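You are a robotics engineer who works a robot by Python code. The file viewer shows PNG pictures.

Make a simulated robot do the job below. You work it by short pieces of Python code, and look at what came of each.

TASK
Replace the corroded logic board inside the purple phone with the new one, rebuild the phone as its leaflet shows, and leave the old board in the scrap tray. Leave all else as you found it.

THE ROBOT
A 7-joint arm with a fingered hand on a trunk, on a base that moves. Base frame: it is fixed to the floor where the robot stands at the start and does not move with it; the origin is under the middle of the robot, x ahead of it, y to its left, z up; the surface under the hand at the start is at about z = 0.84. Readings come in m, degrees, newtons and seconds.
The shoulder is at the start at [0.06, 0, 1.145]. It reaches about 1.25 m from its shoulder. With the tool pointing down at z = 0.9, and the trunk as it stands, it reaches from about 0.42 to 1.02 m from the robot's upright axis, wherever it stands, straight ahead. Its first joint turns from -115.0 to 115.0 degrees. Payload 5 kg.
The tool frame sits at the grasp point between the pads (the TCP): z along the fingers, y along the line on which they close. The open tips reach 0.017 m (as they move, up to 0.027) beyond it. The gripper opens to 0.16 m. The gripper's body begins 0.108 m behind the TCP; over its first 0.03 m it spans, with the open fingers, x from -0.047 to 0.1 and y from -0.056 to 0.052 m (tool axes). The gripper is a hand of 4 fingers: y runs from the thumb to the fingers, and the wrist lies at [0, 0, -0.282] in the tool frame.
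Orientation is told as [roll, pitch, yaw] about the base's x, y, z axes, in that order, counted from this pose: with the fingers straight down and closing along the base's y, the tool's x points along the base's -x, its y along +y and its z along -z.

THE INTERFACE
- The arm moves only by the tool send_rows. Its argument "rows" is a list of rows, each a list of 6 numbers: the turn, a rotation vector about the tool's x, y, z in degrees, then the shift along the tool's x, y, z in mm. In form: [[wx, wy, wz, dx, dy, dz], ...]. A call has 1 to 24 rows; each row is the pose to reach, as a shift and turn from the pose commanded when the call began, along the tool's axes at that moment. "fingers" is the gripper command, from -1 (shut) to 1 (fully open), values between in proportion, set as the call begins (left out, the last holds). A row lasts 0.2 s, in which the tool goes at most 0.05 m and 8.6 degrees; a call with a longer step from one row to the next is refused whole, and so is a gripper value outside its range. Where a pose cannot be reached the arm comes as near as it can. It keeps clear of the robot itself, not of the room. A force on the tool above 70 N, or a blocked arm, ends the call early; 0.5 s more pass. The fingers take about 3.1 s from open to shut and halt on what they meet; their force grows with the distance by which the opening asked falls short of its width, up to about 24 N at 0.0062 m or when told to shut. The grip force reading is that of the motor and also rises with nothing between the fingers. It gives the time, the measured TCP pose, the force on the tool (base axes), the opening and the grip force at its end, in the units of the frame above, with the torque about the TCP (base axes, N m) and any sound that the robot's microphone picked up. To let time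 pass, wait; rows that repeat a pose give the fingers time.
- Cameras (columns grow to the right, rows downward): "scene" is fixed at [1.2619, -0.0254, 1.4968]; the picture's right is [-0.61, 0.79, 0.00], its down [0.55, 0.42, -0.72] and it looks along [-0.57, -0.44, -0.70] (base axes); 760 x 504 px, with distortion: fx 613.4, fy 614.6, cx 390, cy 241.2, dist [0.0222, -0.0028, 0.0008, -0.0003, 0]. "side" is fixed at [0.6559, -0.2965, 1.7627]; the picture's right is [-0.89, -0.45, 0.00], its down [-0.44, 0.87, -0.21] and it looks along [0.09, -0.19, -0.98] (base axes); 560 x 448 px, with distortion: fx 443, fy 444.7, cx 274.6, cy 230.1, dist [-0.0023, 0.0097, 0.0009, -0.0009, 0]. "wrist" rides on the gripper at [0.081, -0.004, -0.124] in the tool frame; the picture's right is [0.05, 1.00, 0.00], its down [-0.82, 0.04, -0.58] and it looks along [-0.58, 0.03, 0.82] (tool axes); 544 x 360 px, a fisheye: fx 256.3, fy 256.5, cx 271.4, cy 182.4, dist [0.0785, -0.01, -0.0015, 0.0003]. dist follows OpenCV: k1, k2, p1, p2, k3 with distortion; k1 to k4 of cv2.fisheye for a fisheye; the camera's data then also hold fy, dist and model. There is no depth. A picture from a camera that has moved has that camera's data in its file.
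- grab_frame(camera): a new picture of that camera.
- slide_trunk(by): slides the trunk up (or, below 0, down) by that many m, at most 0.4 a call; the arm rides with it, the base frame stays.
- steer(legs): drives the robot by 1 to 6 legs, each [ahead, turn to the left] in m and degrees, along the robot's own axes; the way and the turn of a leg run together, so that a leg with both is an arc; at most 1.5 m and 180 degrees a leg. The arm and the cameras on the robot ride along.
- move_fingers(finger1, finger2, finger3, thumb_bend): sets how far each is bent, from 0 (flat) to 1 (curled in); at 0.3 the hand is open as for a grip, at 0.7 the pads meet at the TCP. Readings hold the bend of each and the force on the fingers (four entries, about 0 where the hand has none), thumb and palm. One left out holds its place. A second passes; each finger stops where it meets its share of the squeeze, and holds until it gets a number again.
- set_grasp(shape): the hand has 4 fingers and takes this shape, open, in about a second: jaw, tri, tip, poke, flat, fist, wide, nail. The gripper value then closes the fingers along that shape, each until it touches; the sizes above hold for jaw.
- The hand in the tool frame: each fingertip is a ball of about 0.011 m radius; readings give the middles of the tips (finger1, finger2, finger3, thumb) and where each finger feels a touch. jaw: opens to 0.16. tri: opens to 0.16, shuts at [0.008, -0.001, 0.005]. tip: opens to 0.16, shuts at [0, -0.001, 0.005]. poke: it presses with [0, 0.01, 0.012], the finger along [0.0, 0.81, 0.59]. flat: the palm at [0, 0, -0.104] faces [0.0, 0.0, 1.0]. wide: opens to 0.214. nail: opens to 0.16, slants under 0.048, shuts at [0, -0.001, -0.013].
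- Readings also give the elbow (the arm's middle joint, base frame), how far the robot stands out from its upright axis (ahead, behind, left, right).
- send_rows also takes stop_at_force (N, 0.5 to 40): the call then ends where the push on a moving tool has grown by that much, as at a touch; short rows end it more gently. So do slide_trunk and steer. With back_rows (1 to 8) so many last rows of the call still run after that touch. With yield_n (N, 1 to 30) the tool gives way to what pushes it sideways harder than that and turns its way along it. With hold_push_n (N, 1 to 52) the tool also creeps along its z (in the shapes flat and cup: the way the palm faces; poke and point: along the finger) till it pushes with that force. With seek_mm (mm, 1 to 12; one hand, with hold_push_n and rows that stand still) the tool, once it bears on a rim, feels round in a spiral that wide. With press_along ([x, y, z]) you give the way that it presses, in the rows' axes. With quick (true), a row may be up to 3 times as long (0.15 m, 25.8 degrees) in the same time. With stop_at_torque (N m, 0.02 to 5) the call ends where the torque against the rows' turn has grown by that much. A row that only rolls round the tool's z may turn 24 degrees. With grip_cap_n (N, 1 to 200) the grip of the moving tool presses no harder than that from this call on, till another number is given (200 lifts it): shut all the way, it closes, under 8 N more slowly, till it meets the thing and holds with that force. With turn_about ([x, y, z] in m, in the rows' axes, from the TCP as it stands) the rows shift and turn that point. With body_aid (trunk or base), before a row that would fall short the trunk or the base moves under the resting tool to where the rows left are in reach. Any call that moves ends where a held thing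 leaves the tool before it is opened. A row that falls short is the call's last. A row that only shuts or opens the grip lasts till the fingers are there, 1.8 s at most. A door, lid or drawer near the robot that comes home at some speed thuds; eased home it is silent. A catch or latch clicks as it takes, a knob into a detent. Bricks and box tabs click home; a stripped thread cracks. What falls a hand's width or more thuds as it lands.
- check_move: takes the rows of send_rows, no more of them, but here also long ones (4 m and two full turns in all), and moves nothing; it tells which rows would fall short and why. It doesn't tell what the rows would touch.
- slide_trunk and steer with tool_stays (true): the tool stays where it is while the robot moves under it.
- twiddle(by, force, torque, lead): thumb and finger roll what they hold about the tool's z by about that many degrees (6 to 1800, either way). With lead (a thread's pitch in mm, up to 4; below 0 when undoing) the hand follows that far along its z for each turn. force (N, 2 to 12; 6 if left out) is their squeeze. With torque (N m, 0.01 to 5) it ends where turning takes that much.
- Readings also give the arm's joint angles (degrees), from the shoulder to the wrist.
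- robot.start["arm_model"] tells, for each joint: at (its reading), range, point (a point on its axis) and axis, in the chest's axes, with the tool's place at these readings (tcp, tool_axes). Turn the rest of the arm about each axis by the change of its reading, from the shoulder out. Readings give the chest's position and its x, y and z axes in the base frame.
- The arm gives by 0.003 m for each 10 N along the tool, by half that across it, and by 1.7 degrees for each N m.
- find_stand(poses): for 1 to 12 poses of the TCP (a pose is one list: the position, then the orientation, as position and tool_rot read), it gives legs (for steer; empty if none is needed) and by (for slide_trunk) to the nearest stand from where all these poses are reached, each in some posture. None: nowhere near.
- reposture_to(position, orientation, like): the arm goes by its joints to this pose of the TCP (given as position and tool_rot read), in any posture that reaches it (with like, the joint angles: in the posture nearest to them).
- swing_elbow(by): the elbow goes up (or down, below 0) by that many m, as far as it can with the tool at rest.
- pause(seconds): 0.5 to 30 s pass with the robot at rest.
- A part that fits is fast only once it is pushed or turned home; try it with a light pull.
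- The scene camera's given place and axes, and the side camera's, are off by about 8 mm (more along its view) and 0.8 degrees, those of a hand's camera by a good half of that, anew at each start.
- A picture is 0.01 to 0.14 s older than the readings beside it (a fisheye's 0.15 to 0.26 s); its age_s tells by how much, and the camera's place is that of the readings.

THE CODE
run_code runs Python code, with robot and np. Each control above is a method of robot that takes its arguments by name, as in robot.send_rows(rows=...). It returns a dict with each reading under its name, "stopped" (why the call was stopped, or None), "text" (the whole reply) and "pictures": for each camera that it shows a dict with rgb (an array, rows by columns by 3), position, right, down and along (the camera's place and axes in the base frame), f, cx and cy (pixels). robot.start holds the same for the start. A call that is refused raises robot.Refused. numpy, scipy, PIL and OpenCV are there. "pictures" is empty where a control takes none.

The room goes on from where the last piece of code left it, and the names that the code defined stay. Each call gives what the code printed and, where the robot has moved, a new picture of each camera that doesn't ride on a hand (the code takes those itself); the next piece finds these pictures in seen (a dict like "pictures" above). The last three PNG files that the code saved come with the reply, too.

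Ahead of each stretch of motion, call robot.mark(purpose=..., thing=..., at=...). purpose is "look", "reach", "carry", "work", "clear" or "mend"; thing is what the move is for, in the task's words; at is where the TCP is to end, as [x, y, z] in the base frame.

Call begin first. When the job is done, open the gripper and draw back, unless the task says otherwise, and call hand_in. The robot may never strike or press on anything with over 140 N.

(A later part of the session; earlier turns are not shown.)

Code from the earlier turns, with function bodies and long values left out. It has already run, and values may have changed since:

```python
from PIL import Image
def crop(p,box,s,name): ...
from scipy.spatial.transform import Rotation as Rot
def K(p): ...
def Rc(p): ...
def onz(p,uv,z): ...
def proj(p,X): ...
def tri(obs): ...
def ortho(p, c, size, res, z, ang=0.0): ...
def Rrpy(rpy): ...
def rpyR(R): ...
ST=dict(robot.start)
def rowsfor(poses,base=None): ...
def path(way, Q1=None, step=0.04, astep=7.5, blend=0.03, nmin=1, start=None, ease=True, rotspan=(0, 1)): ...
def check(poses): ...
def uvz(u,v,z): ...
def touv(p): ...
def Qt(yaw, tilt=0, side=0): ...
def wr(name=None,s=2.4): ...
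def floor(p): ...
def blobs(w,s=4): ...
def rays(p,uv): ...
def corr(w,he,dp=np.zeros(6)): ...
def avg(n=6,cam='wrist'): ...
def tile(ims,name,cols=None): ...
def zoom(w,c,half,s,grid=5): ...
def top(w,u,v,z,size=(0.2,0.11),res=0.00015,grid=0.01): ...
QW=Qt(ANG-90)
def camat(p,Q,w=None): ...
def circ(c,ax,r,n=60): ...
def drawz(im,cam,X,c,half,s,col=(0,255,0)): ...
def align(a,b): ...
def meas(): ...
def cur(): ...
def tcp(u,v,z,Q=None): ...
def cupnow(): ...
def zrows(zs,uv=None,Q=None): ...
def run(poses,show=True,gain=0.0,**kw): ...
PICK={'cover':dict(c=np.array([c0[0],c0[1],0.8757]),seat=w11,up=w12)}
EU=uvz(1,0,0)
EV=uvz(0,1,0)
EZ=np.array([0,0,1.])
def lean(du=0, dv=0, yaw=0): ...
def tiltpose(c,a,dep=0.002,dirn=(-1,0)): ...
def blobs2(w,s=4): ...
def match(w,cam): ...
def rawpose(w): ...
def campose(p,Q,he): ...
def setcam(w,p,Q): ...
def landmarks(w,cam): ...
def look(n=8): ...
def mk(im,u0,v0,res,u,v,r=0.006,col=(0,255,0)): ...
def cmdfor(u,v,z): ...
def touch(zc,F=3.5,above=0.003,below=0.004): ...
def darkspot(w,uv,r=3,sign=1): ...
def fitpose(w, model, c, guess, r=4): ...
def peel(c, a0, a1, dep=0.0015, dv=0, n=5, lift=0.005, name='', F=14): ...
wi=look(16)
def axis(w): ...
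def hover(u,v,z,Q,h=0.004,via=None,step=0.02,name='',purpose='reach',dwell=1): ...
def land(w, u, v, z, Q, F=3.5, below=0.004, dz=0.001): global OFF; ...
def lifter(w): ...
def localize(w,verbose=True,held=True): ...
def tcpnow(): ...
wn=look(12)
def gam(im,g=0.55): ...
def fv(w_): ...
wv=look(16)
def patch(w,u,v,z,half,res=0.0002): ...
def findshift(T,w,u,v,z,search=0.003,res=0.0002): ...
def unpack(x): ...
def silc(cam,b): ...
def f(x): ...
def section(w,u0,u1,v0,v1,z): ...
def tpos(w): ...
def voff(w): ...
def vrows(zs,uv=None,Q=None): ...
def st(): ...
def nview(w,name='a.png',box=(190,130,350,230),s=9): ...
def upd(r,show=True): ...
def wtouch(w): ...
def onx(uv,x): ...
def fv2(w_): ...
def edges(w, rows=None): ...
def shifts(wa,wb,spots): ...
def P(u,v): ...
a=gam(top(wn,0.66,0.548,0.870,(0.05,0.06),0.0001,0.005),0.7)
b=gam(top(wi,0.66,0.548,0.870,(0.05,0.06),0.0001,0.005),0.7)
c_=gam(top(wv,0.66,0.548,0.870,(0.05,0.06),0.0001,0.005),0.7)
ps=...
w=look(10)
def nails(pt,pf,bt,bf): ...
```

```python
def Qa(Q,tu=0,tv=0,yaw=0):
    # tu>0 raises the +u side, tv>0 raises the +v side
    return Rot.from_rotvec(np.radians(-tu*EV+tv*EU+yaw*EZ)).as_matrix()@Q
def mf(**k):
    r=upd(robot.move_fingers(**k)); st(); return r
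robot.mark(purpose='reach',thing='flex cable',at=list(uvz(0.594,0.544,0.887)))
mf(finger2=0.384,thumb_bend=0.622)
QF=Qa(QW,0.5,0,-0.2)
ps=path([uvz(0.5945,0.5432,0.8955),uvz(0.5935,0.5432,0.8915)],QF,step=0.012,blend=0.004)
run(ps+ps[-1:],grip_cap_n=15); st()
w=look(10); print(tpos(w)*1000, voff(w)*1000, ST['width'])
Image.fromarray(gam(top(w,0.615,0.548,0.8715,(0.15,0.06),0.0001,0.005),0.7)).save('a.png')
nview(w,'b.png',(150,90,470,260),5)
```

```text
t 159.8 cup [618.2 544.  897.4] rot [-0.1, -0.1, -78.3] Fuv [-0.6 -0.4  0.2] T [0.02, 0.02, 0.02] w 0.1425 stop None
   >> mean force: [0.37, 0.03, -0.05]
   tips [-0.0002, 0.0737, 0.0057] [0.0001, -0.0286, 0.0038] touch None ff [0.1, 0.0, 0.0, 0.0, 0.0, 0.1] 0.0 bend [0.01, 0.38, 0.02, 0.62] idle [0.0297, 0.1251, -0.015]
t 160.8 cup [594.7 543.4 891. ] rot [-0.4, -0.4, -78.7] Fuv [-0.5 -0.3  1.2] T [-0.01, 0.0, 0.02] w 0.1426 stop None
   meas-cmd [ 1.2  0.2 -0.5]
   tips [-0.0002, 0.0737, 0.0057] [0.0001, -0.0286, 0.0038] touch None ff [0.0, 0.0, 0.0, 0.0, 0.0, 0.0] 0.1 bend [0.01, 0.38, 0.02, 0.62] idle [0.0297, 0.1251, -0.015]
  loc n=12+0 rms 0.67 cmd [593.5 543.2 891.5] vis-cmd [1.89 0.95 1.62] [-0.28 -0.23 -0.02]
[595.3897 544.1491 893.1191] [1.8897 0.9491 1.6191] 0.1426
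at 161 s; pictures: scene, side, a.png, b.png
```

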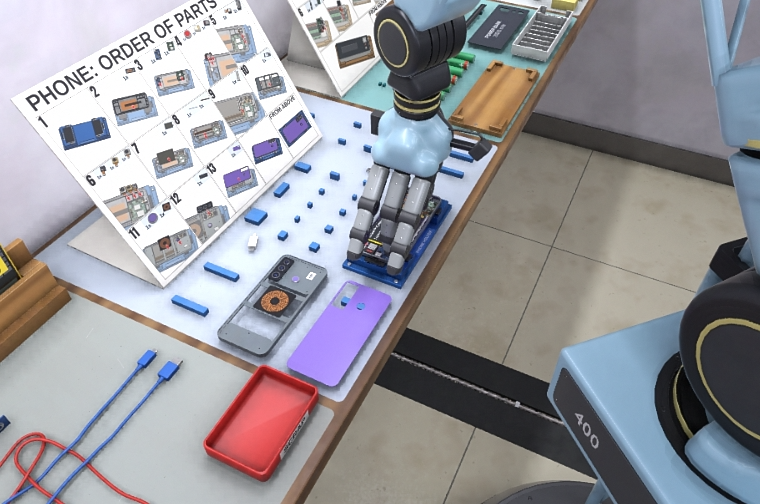

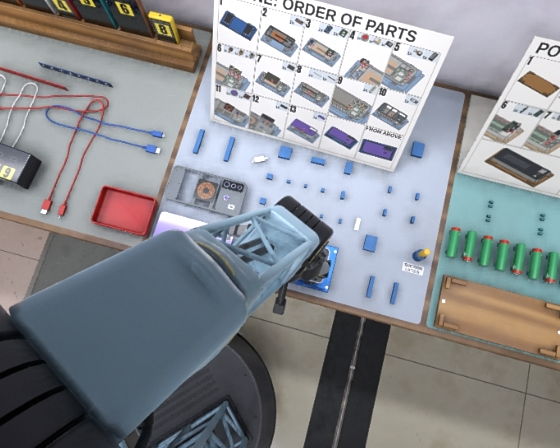

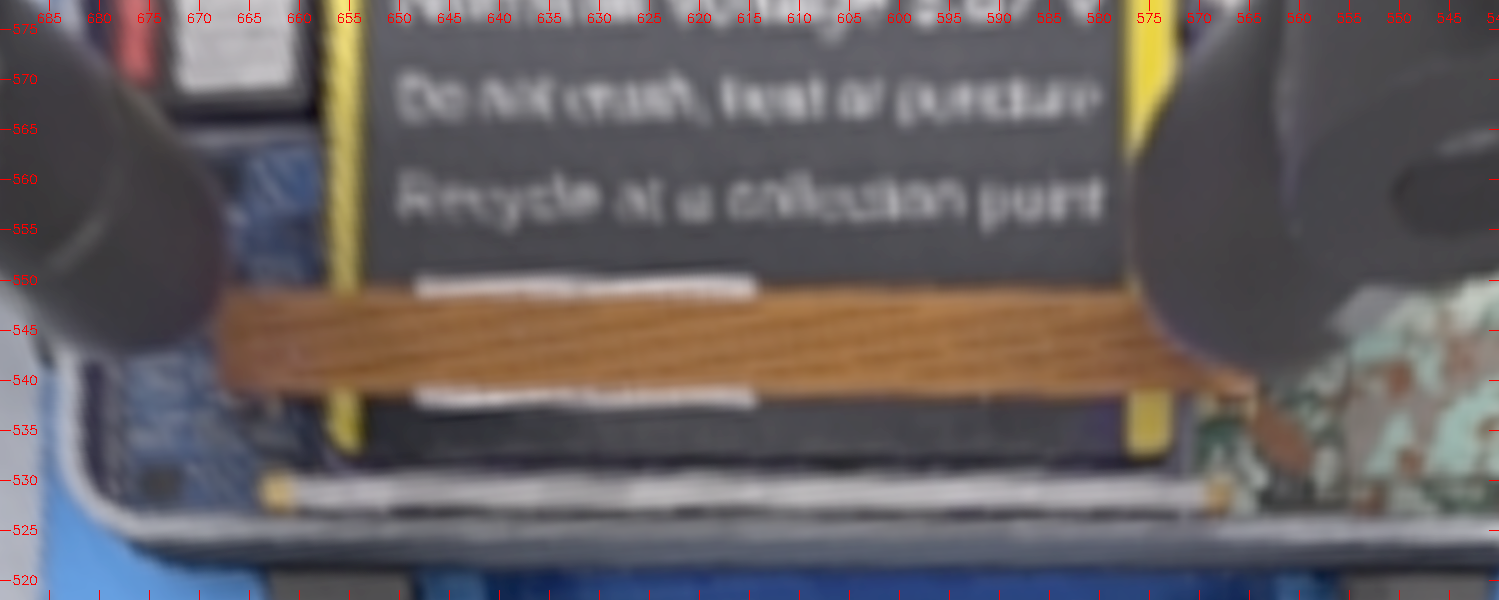

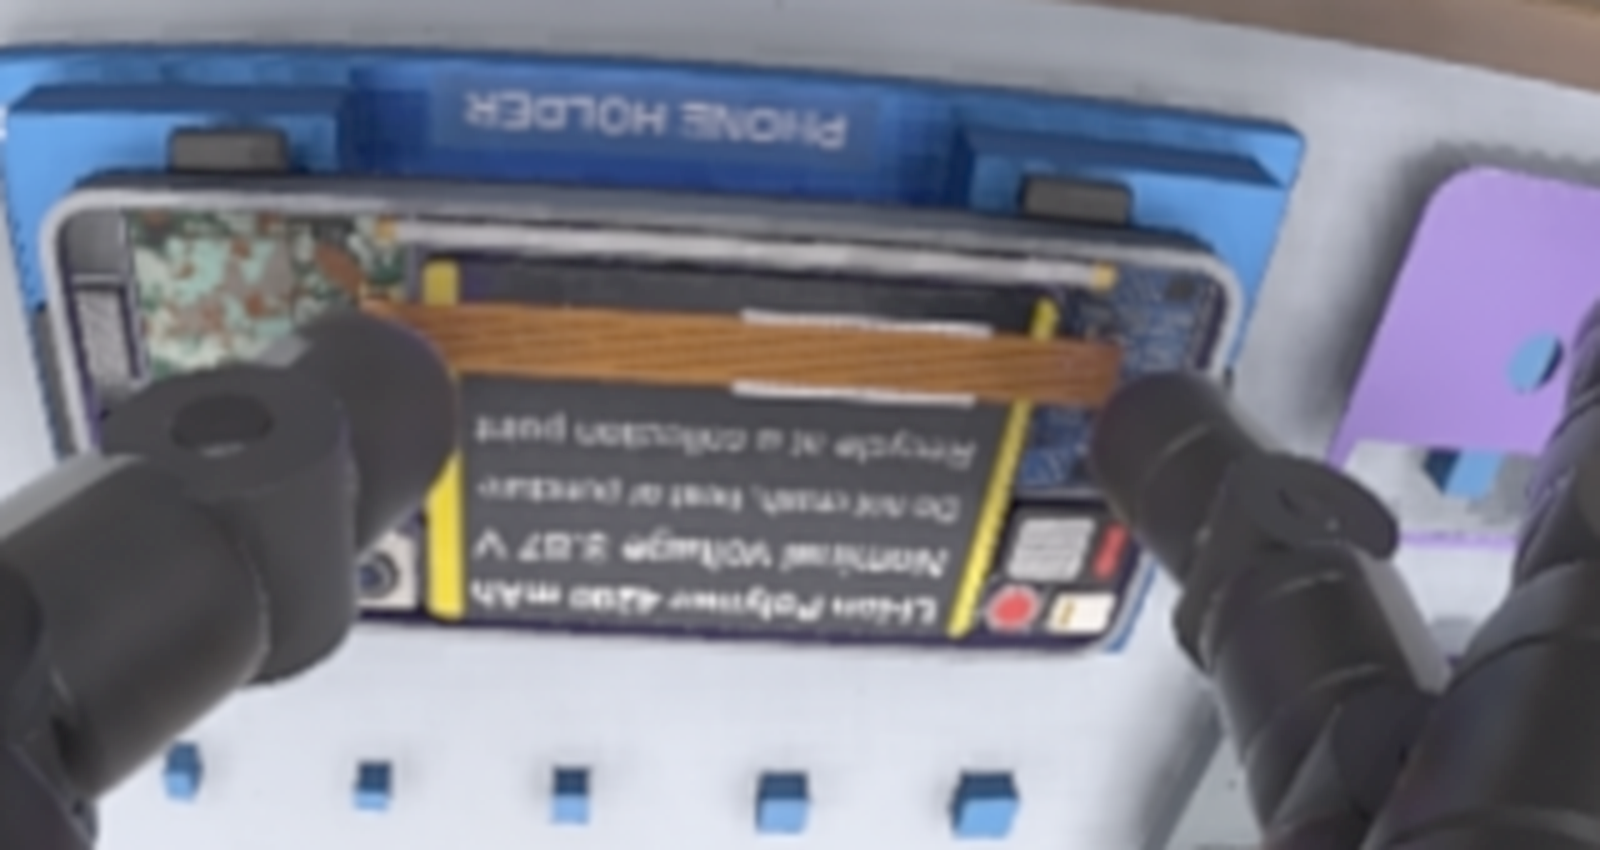

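```python
def tipw(w):
    p,Q=w['vis']
    print('    ball centres: finger',(touv(p+Q@np.array(ST['fingertips'][1]))*1000).round(1),'thumb',(touv(p+Q@np.array(ST['fingertips'][3]))*1000).round(1)); wtouch(w)
r=run(vrows(np.arange(0.8905,0.8815,-0.0008),(0.5921,0.5431),QF),stop_at_force=3.5); st()
w=look(8); print(tpos(w)*1000, voff(w)*1000); tipw(w)
nview(w,'b.png',(150,90,470,260),5)
```

```text
t 163.1 cup [591.9 543.7 886.1] rot [-0.4, -0.3, -78.7] Fuv [ 1.4 -1.   1.4] T [0.02, -0.12, -0.03] w 0.1424 stop stopped in row 9: the force on the tool changed by as much as was asked; the commanded pose now lies on the row's line, as far along as the tool got
   >> stopped in row 9: the force on the tool changed by as much as was asked; the commanded pose now lies on the row's line, as far along as the tool got
   tips [0.0003, 0.0742, 0.0069] [-0.0002, -0.0287, 0.0025] touch [None, [0.0003, 0.0744, 0.0158], None, None] ff [0.0, 1.5, 0.0, 0.0, 0.1, 0.0] 0.2 bend [0.01, 0.38, 0.02, 0.61] idle [0.0297, 0.1251, -0.015]
  loc n=13+0 rms 0.45 cmd [592.1 543.1 886.1] vis-cmd [0.64 1.   0.17] [-0.29 -0.27 -0.01]
[592.7388 544.1029 886.269 ] [0.6388 1.0029 0.169 ]
    ball centres: finger [666.9 544.1 879. ] thumb [564.  544.2 883.9]
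    contact [667.1 544.2 870.1]
at 163 s; pictures: scene, side, b.png
```

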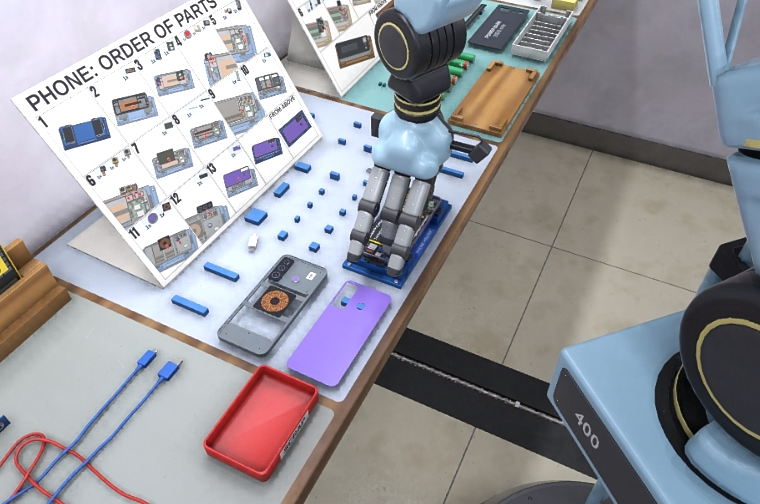

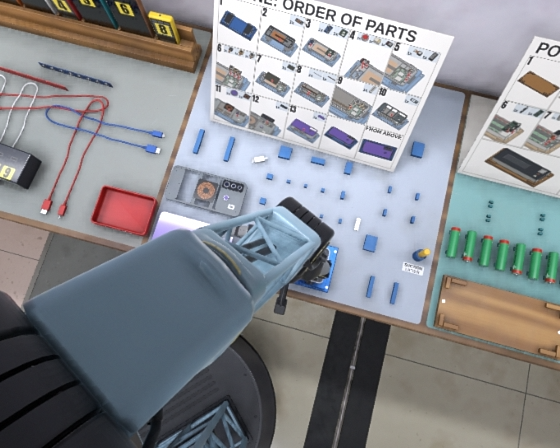

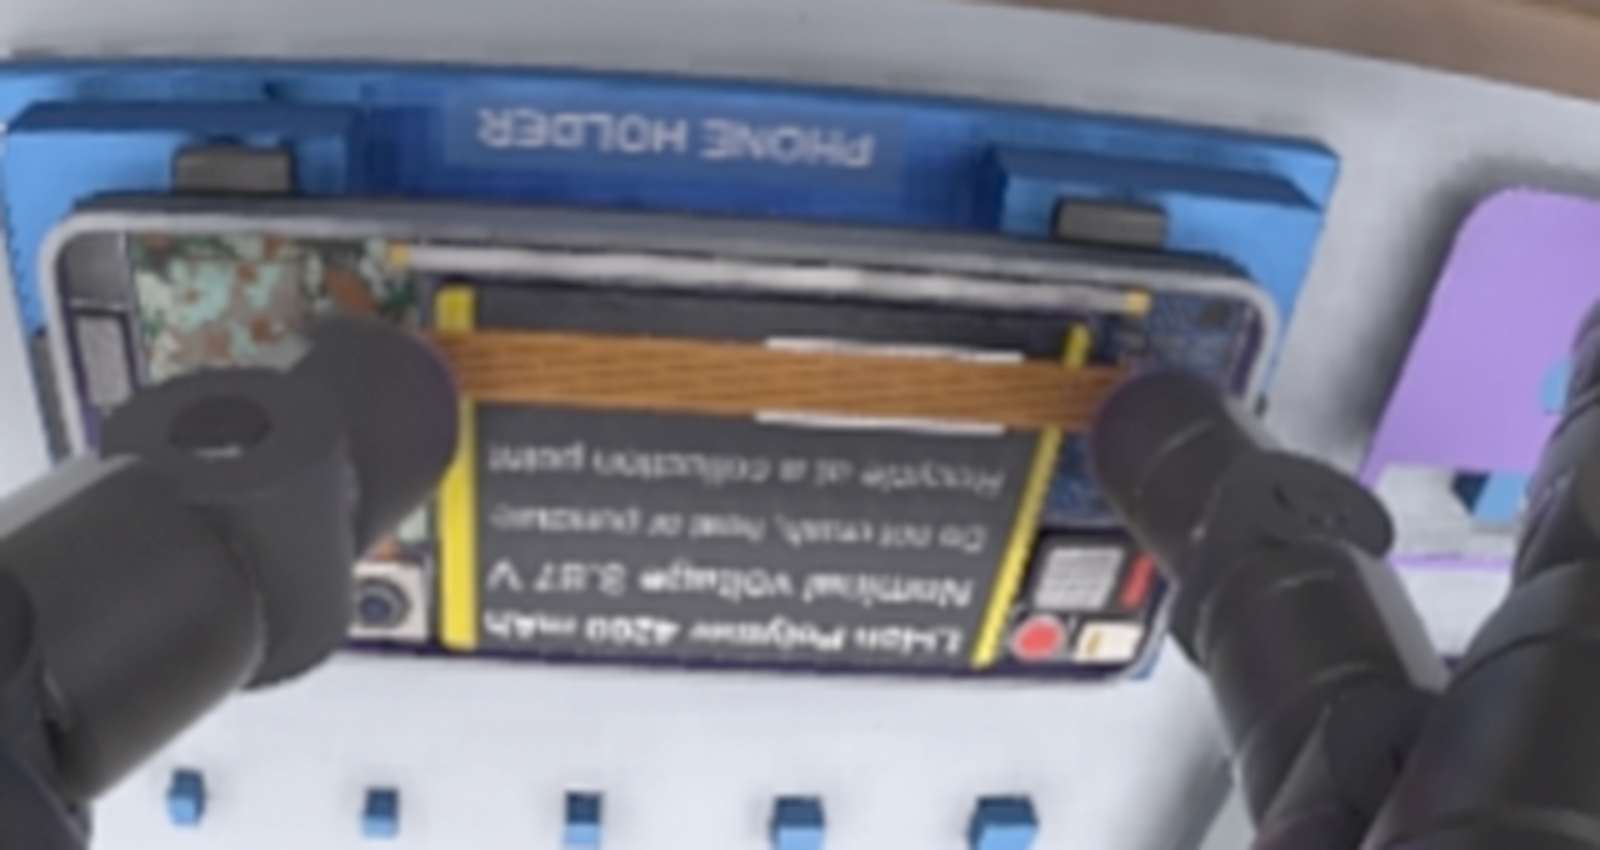

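```python
def Qa(Q,tu=0,tv=0,yaw=0):
    # tu>0 raises the +u side, tv>0 raises the +v side
    return Rot.from_rotvec(np.radians(tu*np.cross(EU,EZ)+tv*np.cross(EV,EZ)+yaw*EZ)).as_matrix()@Q
print((Qa(np.eye(3),1,0)@EU)[2],(Qa(np.eye(3),0,1)@EV)[2])
def pivot(pt,Q1s,dz=0):
    p,Q=cur(); X=p+Q@np.array(pt); n=len(Q1s)
    return [(X-Q1@np.array(pt)+EZ*dz*(i+1)/n,Q1) for i,Q1 in enumerate(Q1s)]
r=run(pivot((0,0.0744,0.016),[Qa(QW,t,0,-0.2) for t in np.linspace(-0.2,1.3,6)]),stop_at_force=2); st()
w=look(8); print(tpos(w)*1000, voff(w)*1000); tipw(w)
```

```text
0.01745240643728351 0.01745240643728351
t 164.3 cup [591.7 543.4 886.1] rot [0.1, 0.1, -78.8] Fuv [-0.6  0.9  0.7] T [-0.02, 0.0, 0.0] w 0.1432 stop stopped in row 3: the force on the tool changed by as much as was asked; the commanded pose now lies on the row's line, as far along as the tool got
   >> stopped in row 3: the force on the tool changed by as much as was asked; the commanded pose now lies on the row's line, as far along as the tool got
   tips [0.0001, 0.0749, 0.0066] [-0.0003, -0.0293, 0.0034] touch [None, [0.0001, 0.0744, 0.0172], None, [-0.0003, -0.0295, 0.0159]] ff [0.1, 0.5, 0.0, 0.1, 0.4, 0.0] 0.5 bend [0.01, 0.38, 0.02, 0.61] idle [0.0297, 0.1251, -0.015]
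  loc n=13+0 rms 0.59 cmd [592.1 543.1 886. ] vis-cmd [0.71 0.72 0.15] [-0.18  0.28  0.  ]
[592.788  543.8238 886.1758] [0.7107 0.7238 0.1532]
    ball centres: finger [667.7 544.  879.7] thumb [563.5 544.  882.7]
    contact [667.2 544.  869.1]
    contact [563.3 544.1 870.2]
at 164 s; pictures: scene, side
```

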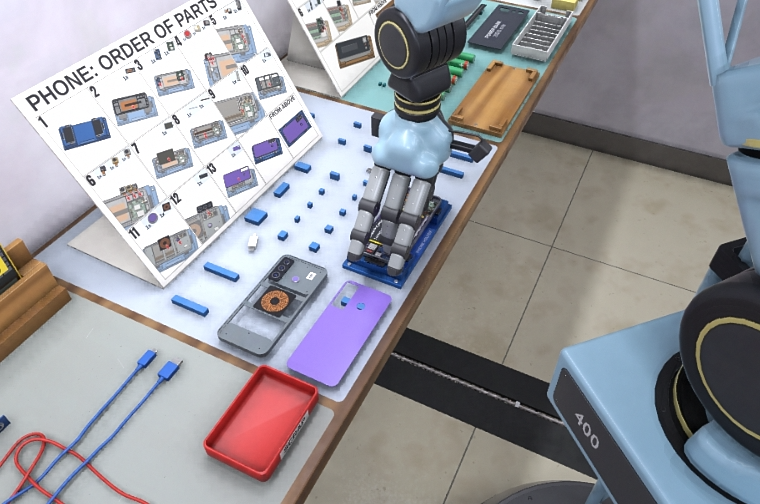

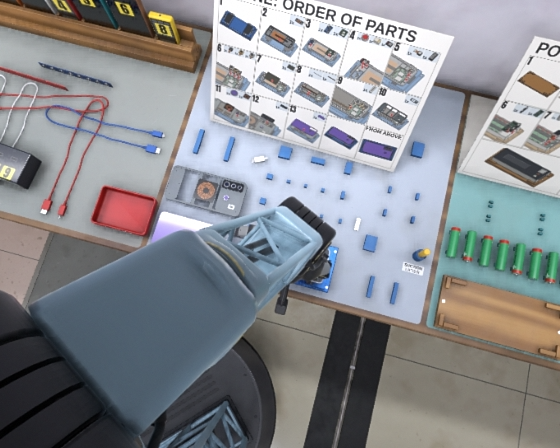

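```python
mf(finger2=0.415,thumb_bend=0.665)
w=look(8); print(tpos(w)*1000, voff(w)*1000); tipw(w); print(ST['text'])
nview(w,'b.png',(150,90,470,260),5)
```

```text
t 165.5 cup [592.9 542.9 887.4] rot [-0.2, 0.0, -78.8] Fuv [1.3 0.3 3.6] T [-0.03, 0.16, 0.01] w 0.1394 stop None
   >> mean force: [0.43, -0.01, 2.57]
   tips [0.0003, 0.0716, 0.0062] [0.0, -0.0244, 0.0049] touch [None, [-0.0003, 0.0752, 0.0169], None, [0.0005, -0.026, 0.018]] ff [0.0, 4.9, 0.0, 0.0, 4.9, 0.0] 5.2 bend [0.01, 0.4, 0.02, 0.65] idle [0.0297, 0.1251, -0.015]
  loc n=13+0 rms 0.66 cmd [592.1 543.1 886. ] vis-cmd [0.39 0.86 0.89] [-0.19  0.52 -0.06]
[592.4651 543.9582 886.9087] [0.3878 0.8582 0.8862]
    ball centres: finger [664.  544.  880.5] thumb [568.1 543.9 882.1]
    contact [667.6 544.6 869.8]
    contact [566.4 543.4 869. ]
clock: 165.5
position: [0.6889, -0.4144, 0.8874]
tool_rot: [-0.2, 0.0, -78.8]
force: [1.3, 0.0, 3.6]
mean force: [0.43, -0.01, 2.57]
ft_torque: [-0.03, 0.16, 0.01]
width: 0.1394
finger_force: 5.2
shape: fingers
bend: [0.01, 0.4, 0.02, 0.65]
finger forces: [0.0, 4.9, 0.0, 0.0, 4.9, 0.0]
fingertips: [[0.0297, 0.1251, -0.015], [0.0003, 0.0716, 0.0062], [-0.0297, 0.1233, -0.0147], [0.0, -0.0244, 0.0049]]
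touch: [-, [-0.0003, 0.0752, 0.0169], -, [0.0005, -0.026, 0.018]]
joint angles: [83.3, 27.4, 6.5, 127.5, -7.5, 25.1, -114.6]
elbow: [0.7535, -0.1825, 1.5684]
trunk travel left (down, up): [-0.499, 0.491]
robot x, y, heading: [0.8174, 0.0931, -32.6]
stands out: [0.31, 0.31, 0.35, 0.561]
chest position: [0.813, 0.0889, 1.1454]
chest axes: [[0.8419, -0.5397, 0.0002], [0.5397, 0.8419, 0.0033], [-0.002, -0.0027, 1.0]]
stops so far: 1
at 166 s; pictures: scene, side, b.png
```

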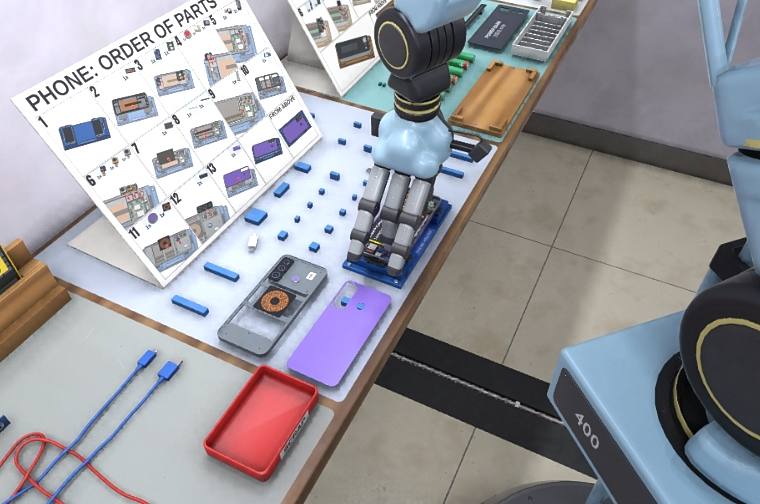

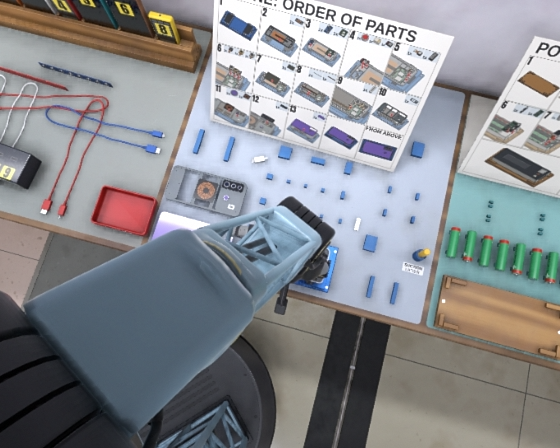

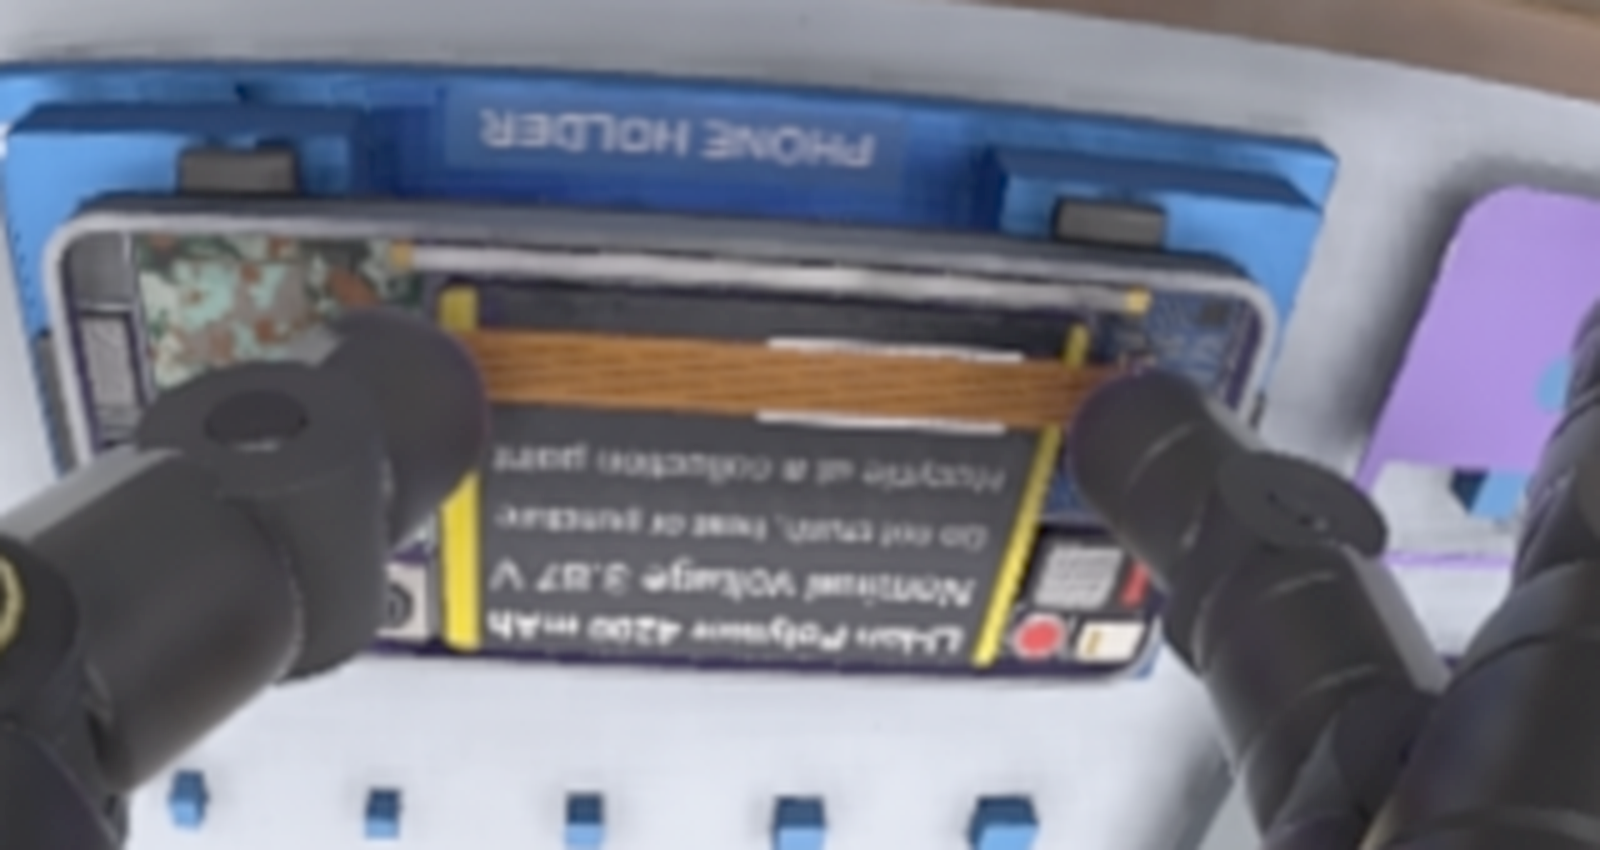

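```python
PICK['flex']={'seat':w,'cmd':cur(),'touch':ST['touch'],'tips':ST['fingertips']}
c=tcpnow(); robot.mark(purpose='work',thing='flex cable',at=list(uvz(c[0],c[1],0.895)))
r=run(vrows(c[2]+np.array([0.0007,0.0015,0.0025,0.0035,0.0045,0.006,0.008,0.008])),grip_cap_n=200,stop_at_force=12); st()
w=look(8); print(tpos(w)*1000, voff(w)*1000); tipw(w)
nview(w,'b.png',(150,90,470,260),5)
```

```text
t 167.3 cup [593.1 545.4 892.5] rot [0.0, 0.0, -78.7] Fuv [-0.1  0.2  0.7] T [-0.02, 0.02, 0.01] w 0.1423 stop None
   >> heard: pop
   meas-cmd [ 1.1  2.3 -1.5]
   tips [-0.0002, 0.0681, 0.0056] [-0.0005, -0.0273, 0.0058] touch [None, [0.0001, 0.0719, 0.0182], None, [0.0011, -0.031, 0.0198]] ff [0.0, 6.3, 0.0, 0.1, 5.4, 0.0] 6.5 bend [0.01, 0.41, 0.02, 0.64] idle [0.0297, 0.1251, -0.015]
  loc n=12+0 rms 0.47 cmd [592.1 543.1 894. ] vis-cmd [ 0.82  0.34 -0.89] [-0.06  0.26 -0.06]
[592.8976 543.4397 893.1348] [ 0.8203  0.3397 -0.8878]
    ball centres: finger [661.  544.  887.7] thumb [565.6 543.8 887.3]
    contact [664.8 543.7 875.1]
    contact [561.9 542.2 873.3]
at 167 s; pictures: scene, side, b.png
```

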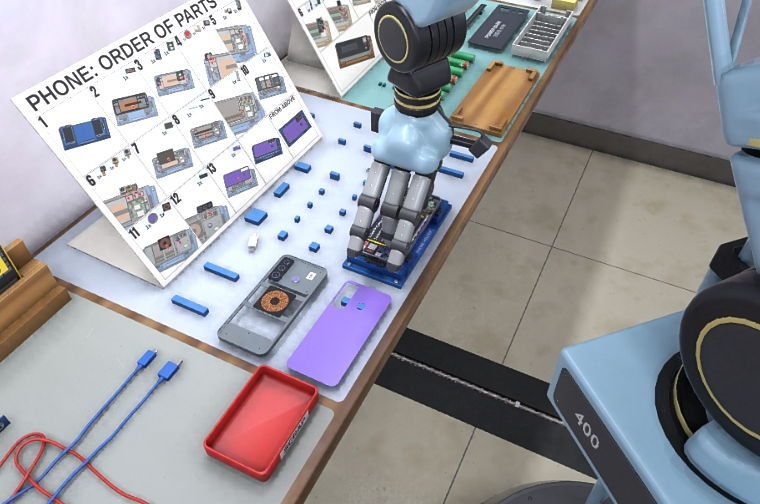

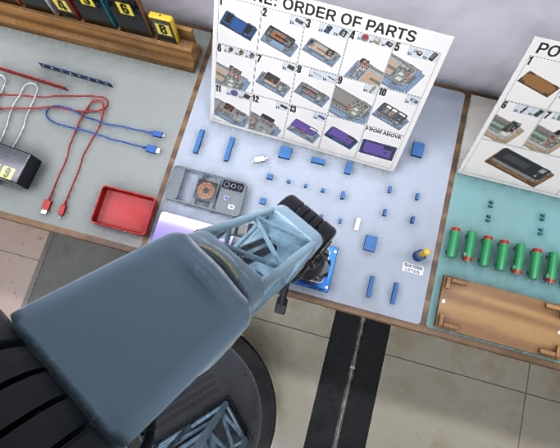

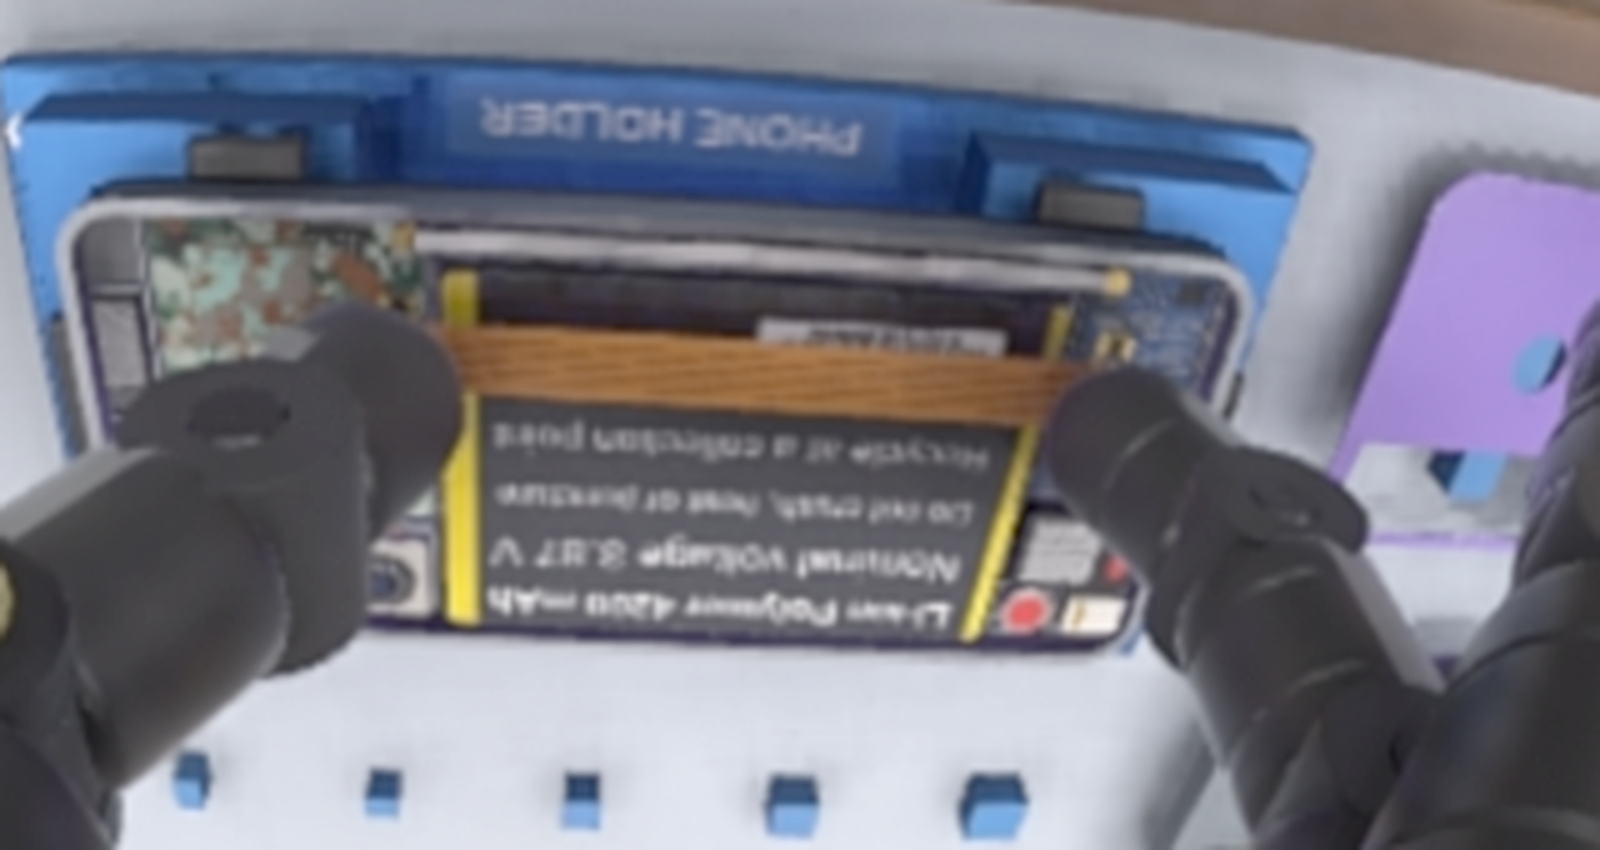

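```python
PICK['flex']['up']=w; QF=cur()[1]
tgt=np.array([0.3570,0.5845,0.860])
robot.mark(purpose='carry',thing='flex cable',at=list(uvz(*tgt)))
c=tcpnow()
ps=path([uvz(c[0],c[1],0.912),uvz(0.42,0.575,0.908),uvz(tgt[0],tgt[1],0.892),uvz(tgt[0],tgt[1],0.866)],QF,step=0.032,blend=0.025)
run(ps); st()
r=run(vrows(np.arange(0.865,0.855,-0.001),tgt[:2],QF),stop_at_force=2); st()
w=look(8); print(tpos(w)*1000, voff(w)*1000); tipw(w)
nview(w,'b.png',(110,50,470,290),4)
```

```text
t 170.6 cup [357.4 587.4 868.6] rot [-0.1, -0.2, -78.7] Fuv [-0.2 -0.2  0.4] T [0.01, -0.01, 0.01] w 0.1424 stop None
   meas-cmd [0.4 2.9 2.6]
   tips [-0.0002, 0.0681, 0.0056] [-0.0005, -0.0273, 0.0058] touch [None, [-0.0007, 0.0721, 0.0176], None, [0.0016, -0.0325, 0.0204]] ff [0.0, 6.8, 0.1, 0.0, 5.2, 0.1] 6.4 bend [0.01, 0.41, 0.02, 0.64] idle [0.0297, 0.1251, -0.015]
t 172.7 cup [358.  586.1 860.9] rot [-0.2, -0.2, -78.7] Fuv [0.4 0.6 1.3] T [0.02, 0.08, 0.0] w 0.1424 stop stopped in row 8: the force on the tool changed by as much as was asked; the commanded pose now lies on the row's line, as far along as the tool got
   >> stopped in row 8: the force on the tool changed by as much as was asked; the commanded pose now lies on the row's line, as far along as the tool got
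   tips [-0.0002, 0.0681, 0.0056] [-0.0005, -0.0273, 0.0058] touch [None, [0.0003, 0.0717, 0.0183], None, [0.0006, -0.0323, 0.0196]] ff [0.0, 6.7, 0.1, 0.0, 5.4, 0.0] 6.2 bend [0.01, 0.41, 0.02, 0.64] idle [0.0297, 0.1251, -0.015]
  loc n=7+0 rms 2.23 cmd [357.  584.5 860.9] vis-cmd [0.5  2.56 0.11] [-0.31  0.45  0.17]
[357.497  587.0604 861.0058] [0.497  2.5604 0.1058]
    ball centres: finger [425.6 587.3 855.3] thumb [330.2 587.6 855.3]
    contact [429.2 586.9 842.6]
    contact [325.2 586.5 841.5]
at 173 s; pictures: scene, side, b.png
```

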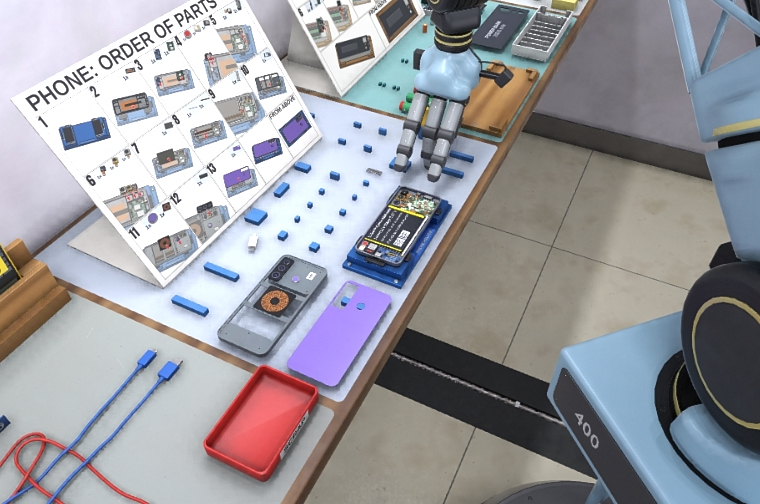

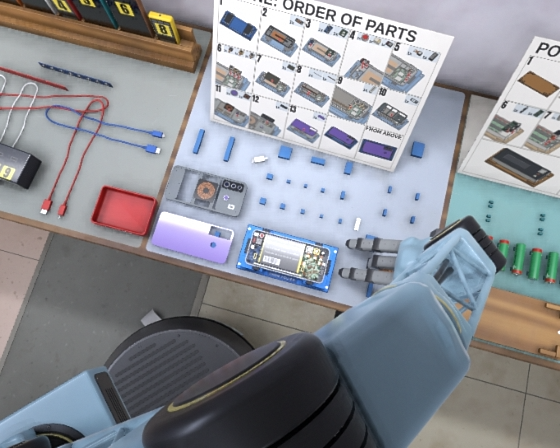

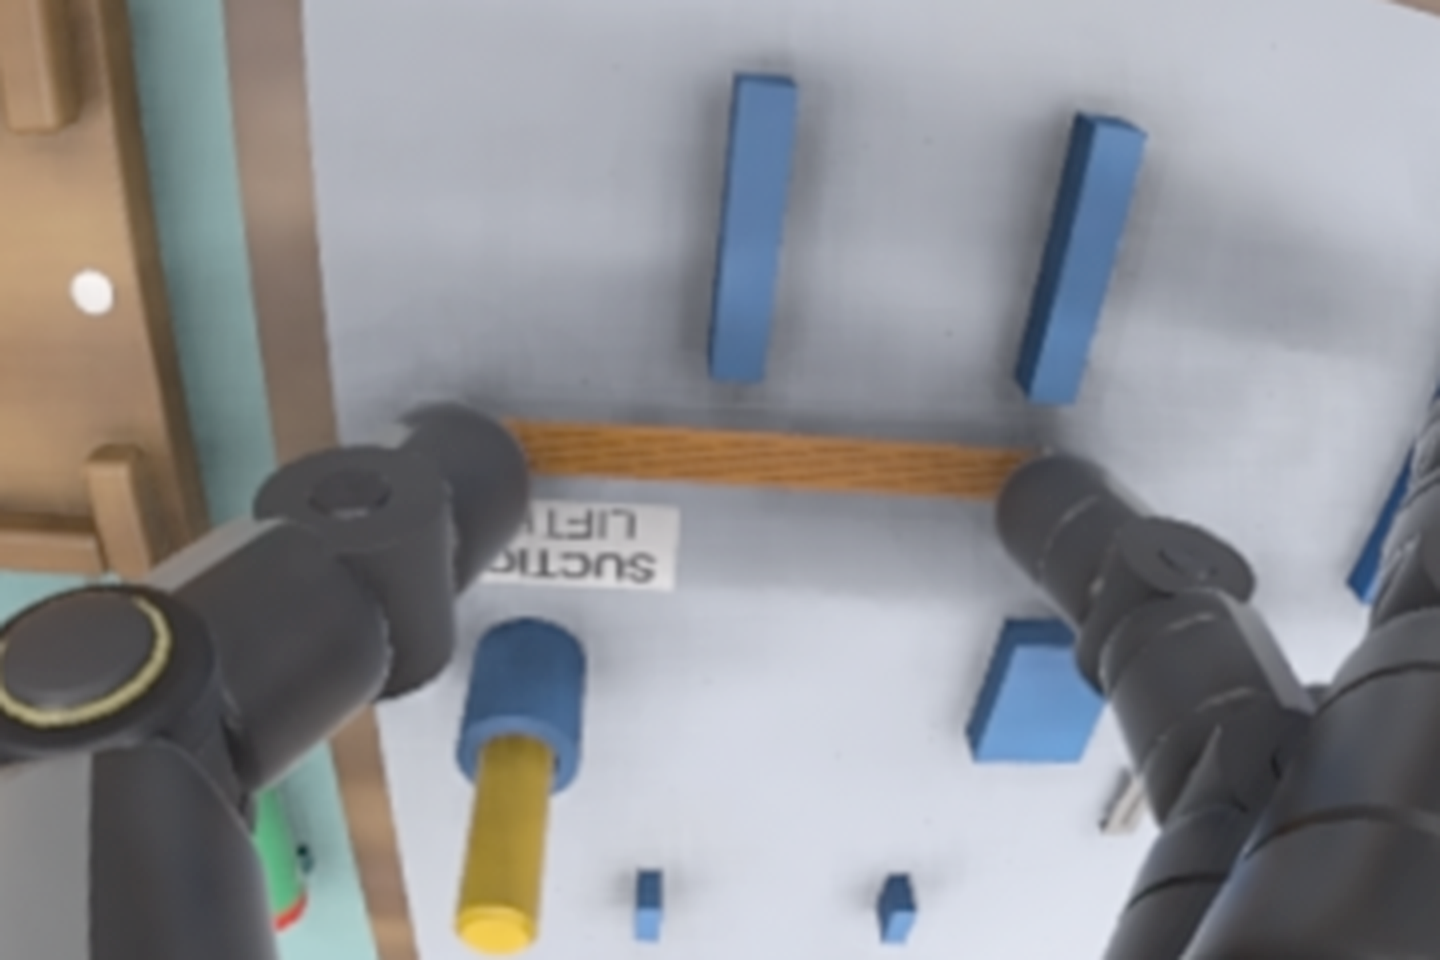

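```python
PICK['flex']['rest']=w; PICK['flex']['restcmd']=cur(); PICK['flex']['resttips']=ST['fingertips']
c=tcpnow(); robot.mark(purpose='clear',thing='flex cable',at=list(uvz(c[0],c[1],0.875)))
mf(finger2=0.393,thumb_bend=0.615)
run(vrows([c[2]+0.002,c[2]+0.007,c[2]+0.014,c[2]+0.014]),grip_cap_n=18); w=look(8); PICK['flex']['left']=w
nview(w,'c.png',(110,50,470,290),3)
QAn=Qa(QW,-0.4,8,-0.2)
robot.mark(purpose='reach',thing='antenna lead',at=list(uvz(0.5946,0.5324,0.887)))
ps=path([uvz(c[0],c[1],0.905),uvz(0.593,0.5315,0.912),uvz(0.593,0.5315,0.8935)],QAn,step=0.035,blend=0.02,rotspan=(0.1,0.85))
run(ps+ps[-1:]); st()
w=look(10); print(tpos(w)*1000, voff(w)*1000); tipw(w); wa0=w
Image.fromarray(gam(top(w,0.615,0.54,0.8705,(0.15,0.05),0.0001,0.005),0.7)).save('a.png')
nview(w,'b.png',(150,90,470,260),5)
```

```text
t 173.9 cup [358.  586.2 860.6] rot [-0.1, -0.3, -78.7] Fuv [-0.3 -0.2 -0.5] T [0.01, -0.02, 0.02] w 0.1465 stop None
   >> mean force: [-0.03, 0.17, 0.52]
   tips [0.0004, 0.0737, 0.0054] [0.0002, -0.0335, 0.0037] touch None ff [0.0, 0.0, 0.0, 0.0, 0.0, 0.0] 0.0 bend [0.01, 0.39, 0.02, 0.6] idle [0.0297, 0.1251, -0.015]
t 174.9 cup [358.4 586.6 875.4] rot [-0.1, -0.3, -78.7] Fuv [-0.8  0.4 -0.4] T [-0.04, 0.01, 0.02] w 0.1451 stop None
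   meas-cmd [1.4 2.1 0.5]
  loc n=6+0 rms 0.51 cmd [357.  584.5 874.9] vis-cmd [ 1.09  2.26 -3.17] [-0.26  0.42  0.09]
t 177.8 cup [593.8 531.8 892.7] rot [-0.7, -8.0, -78.5] Fuv [ 1.2 -0.8  0.1] T [0.02, 0.0, 0.01] w 0.145 stop None
   meas-cmd [ 0.8  0.3 -0.8]
   tips [0.0004, 0.0737, 0.0054] [-0.0005, -0.0306, 0.004] touch None ff [0.0, 0.1, 0.1, 0.0, 0.0, 0.1] 0.1 bend [0.01, 0.39, 0.02, 0.61] idle [0.0297, 0.1251, -0.015]
  loc n=10+0 rms 0.70 cmd [593.  531.5 893.5] vis-cmd [0.92 0.88 2.68] [-0.22  0.28  0.13]
[593.9243 532.3837 896.1804] [0.9243 0.8837 2.6804]
    ball centres: finger [667.6 532.9 889.9] thumb [563.3 533.4 892.7]
at 178 s; pictures: scene, side, c.png, a.png, b.png
```

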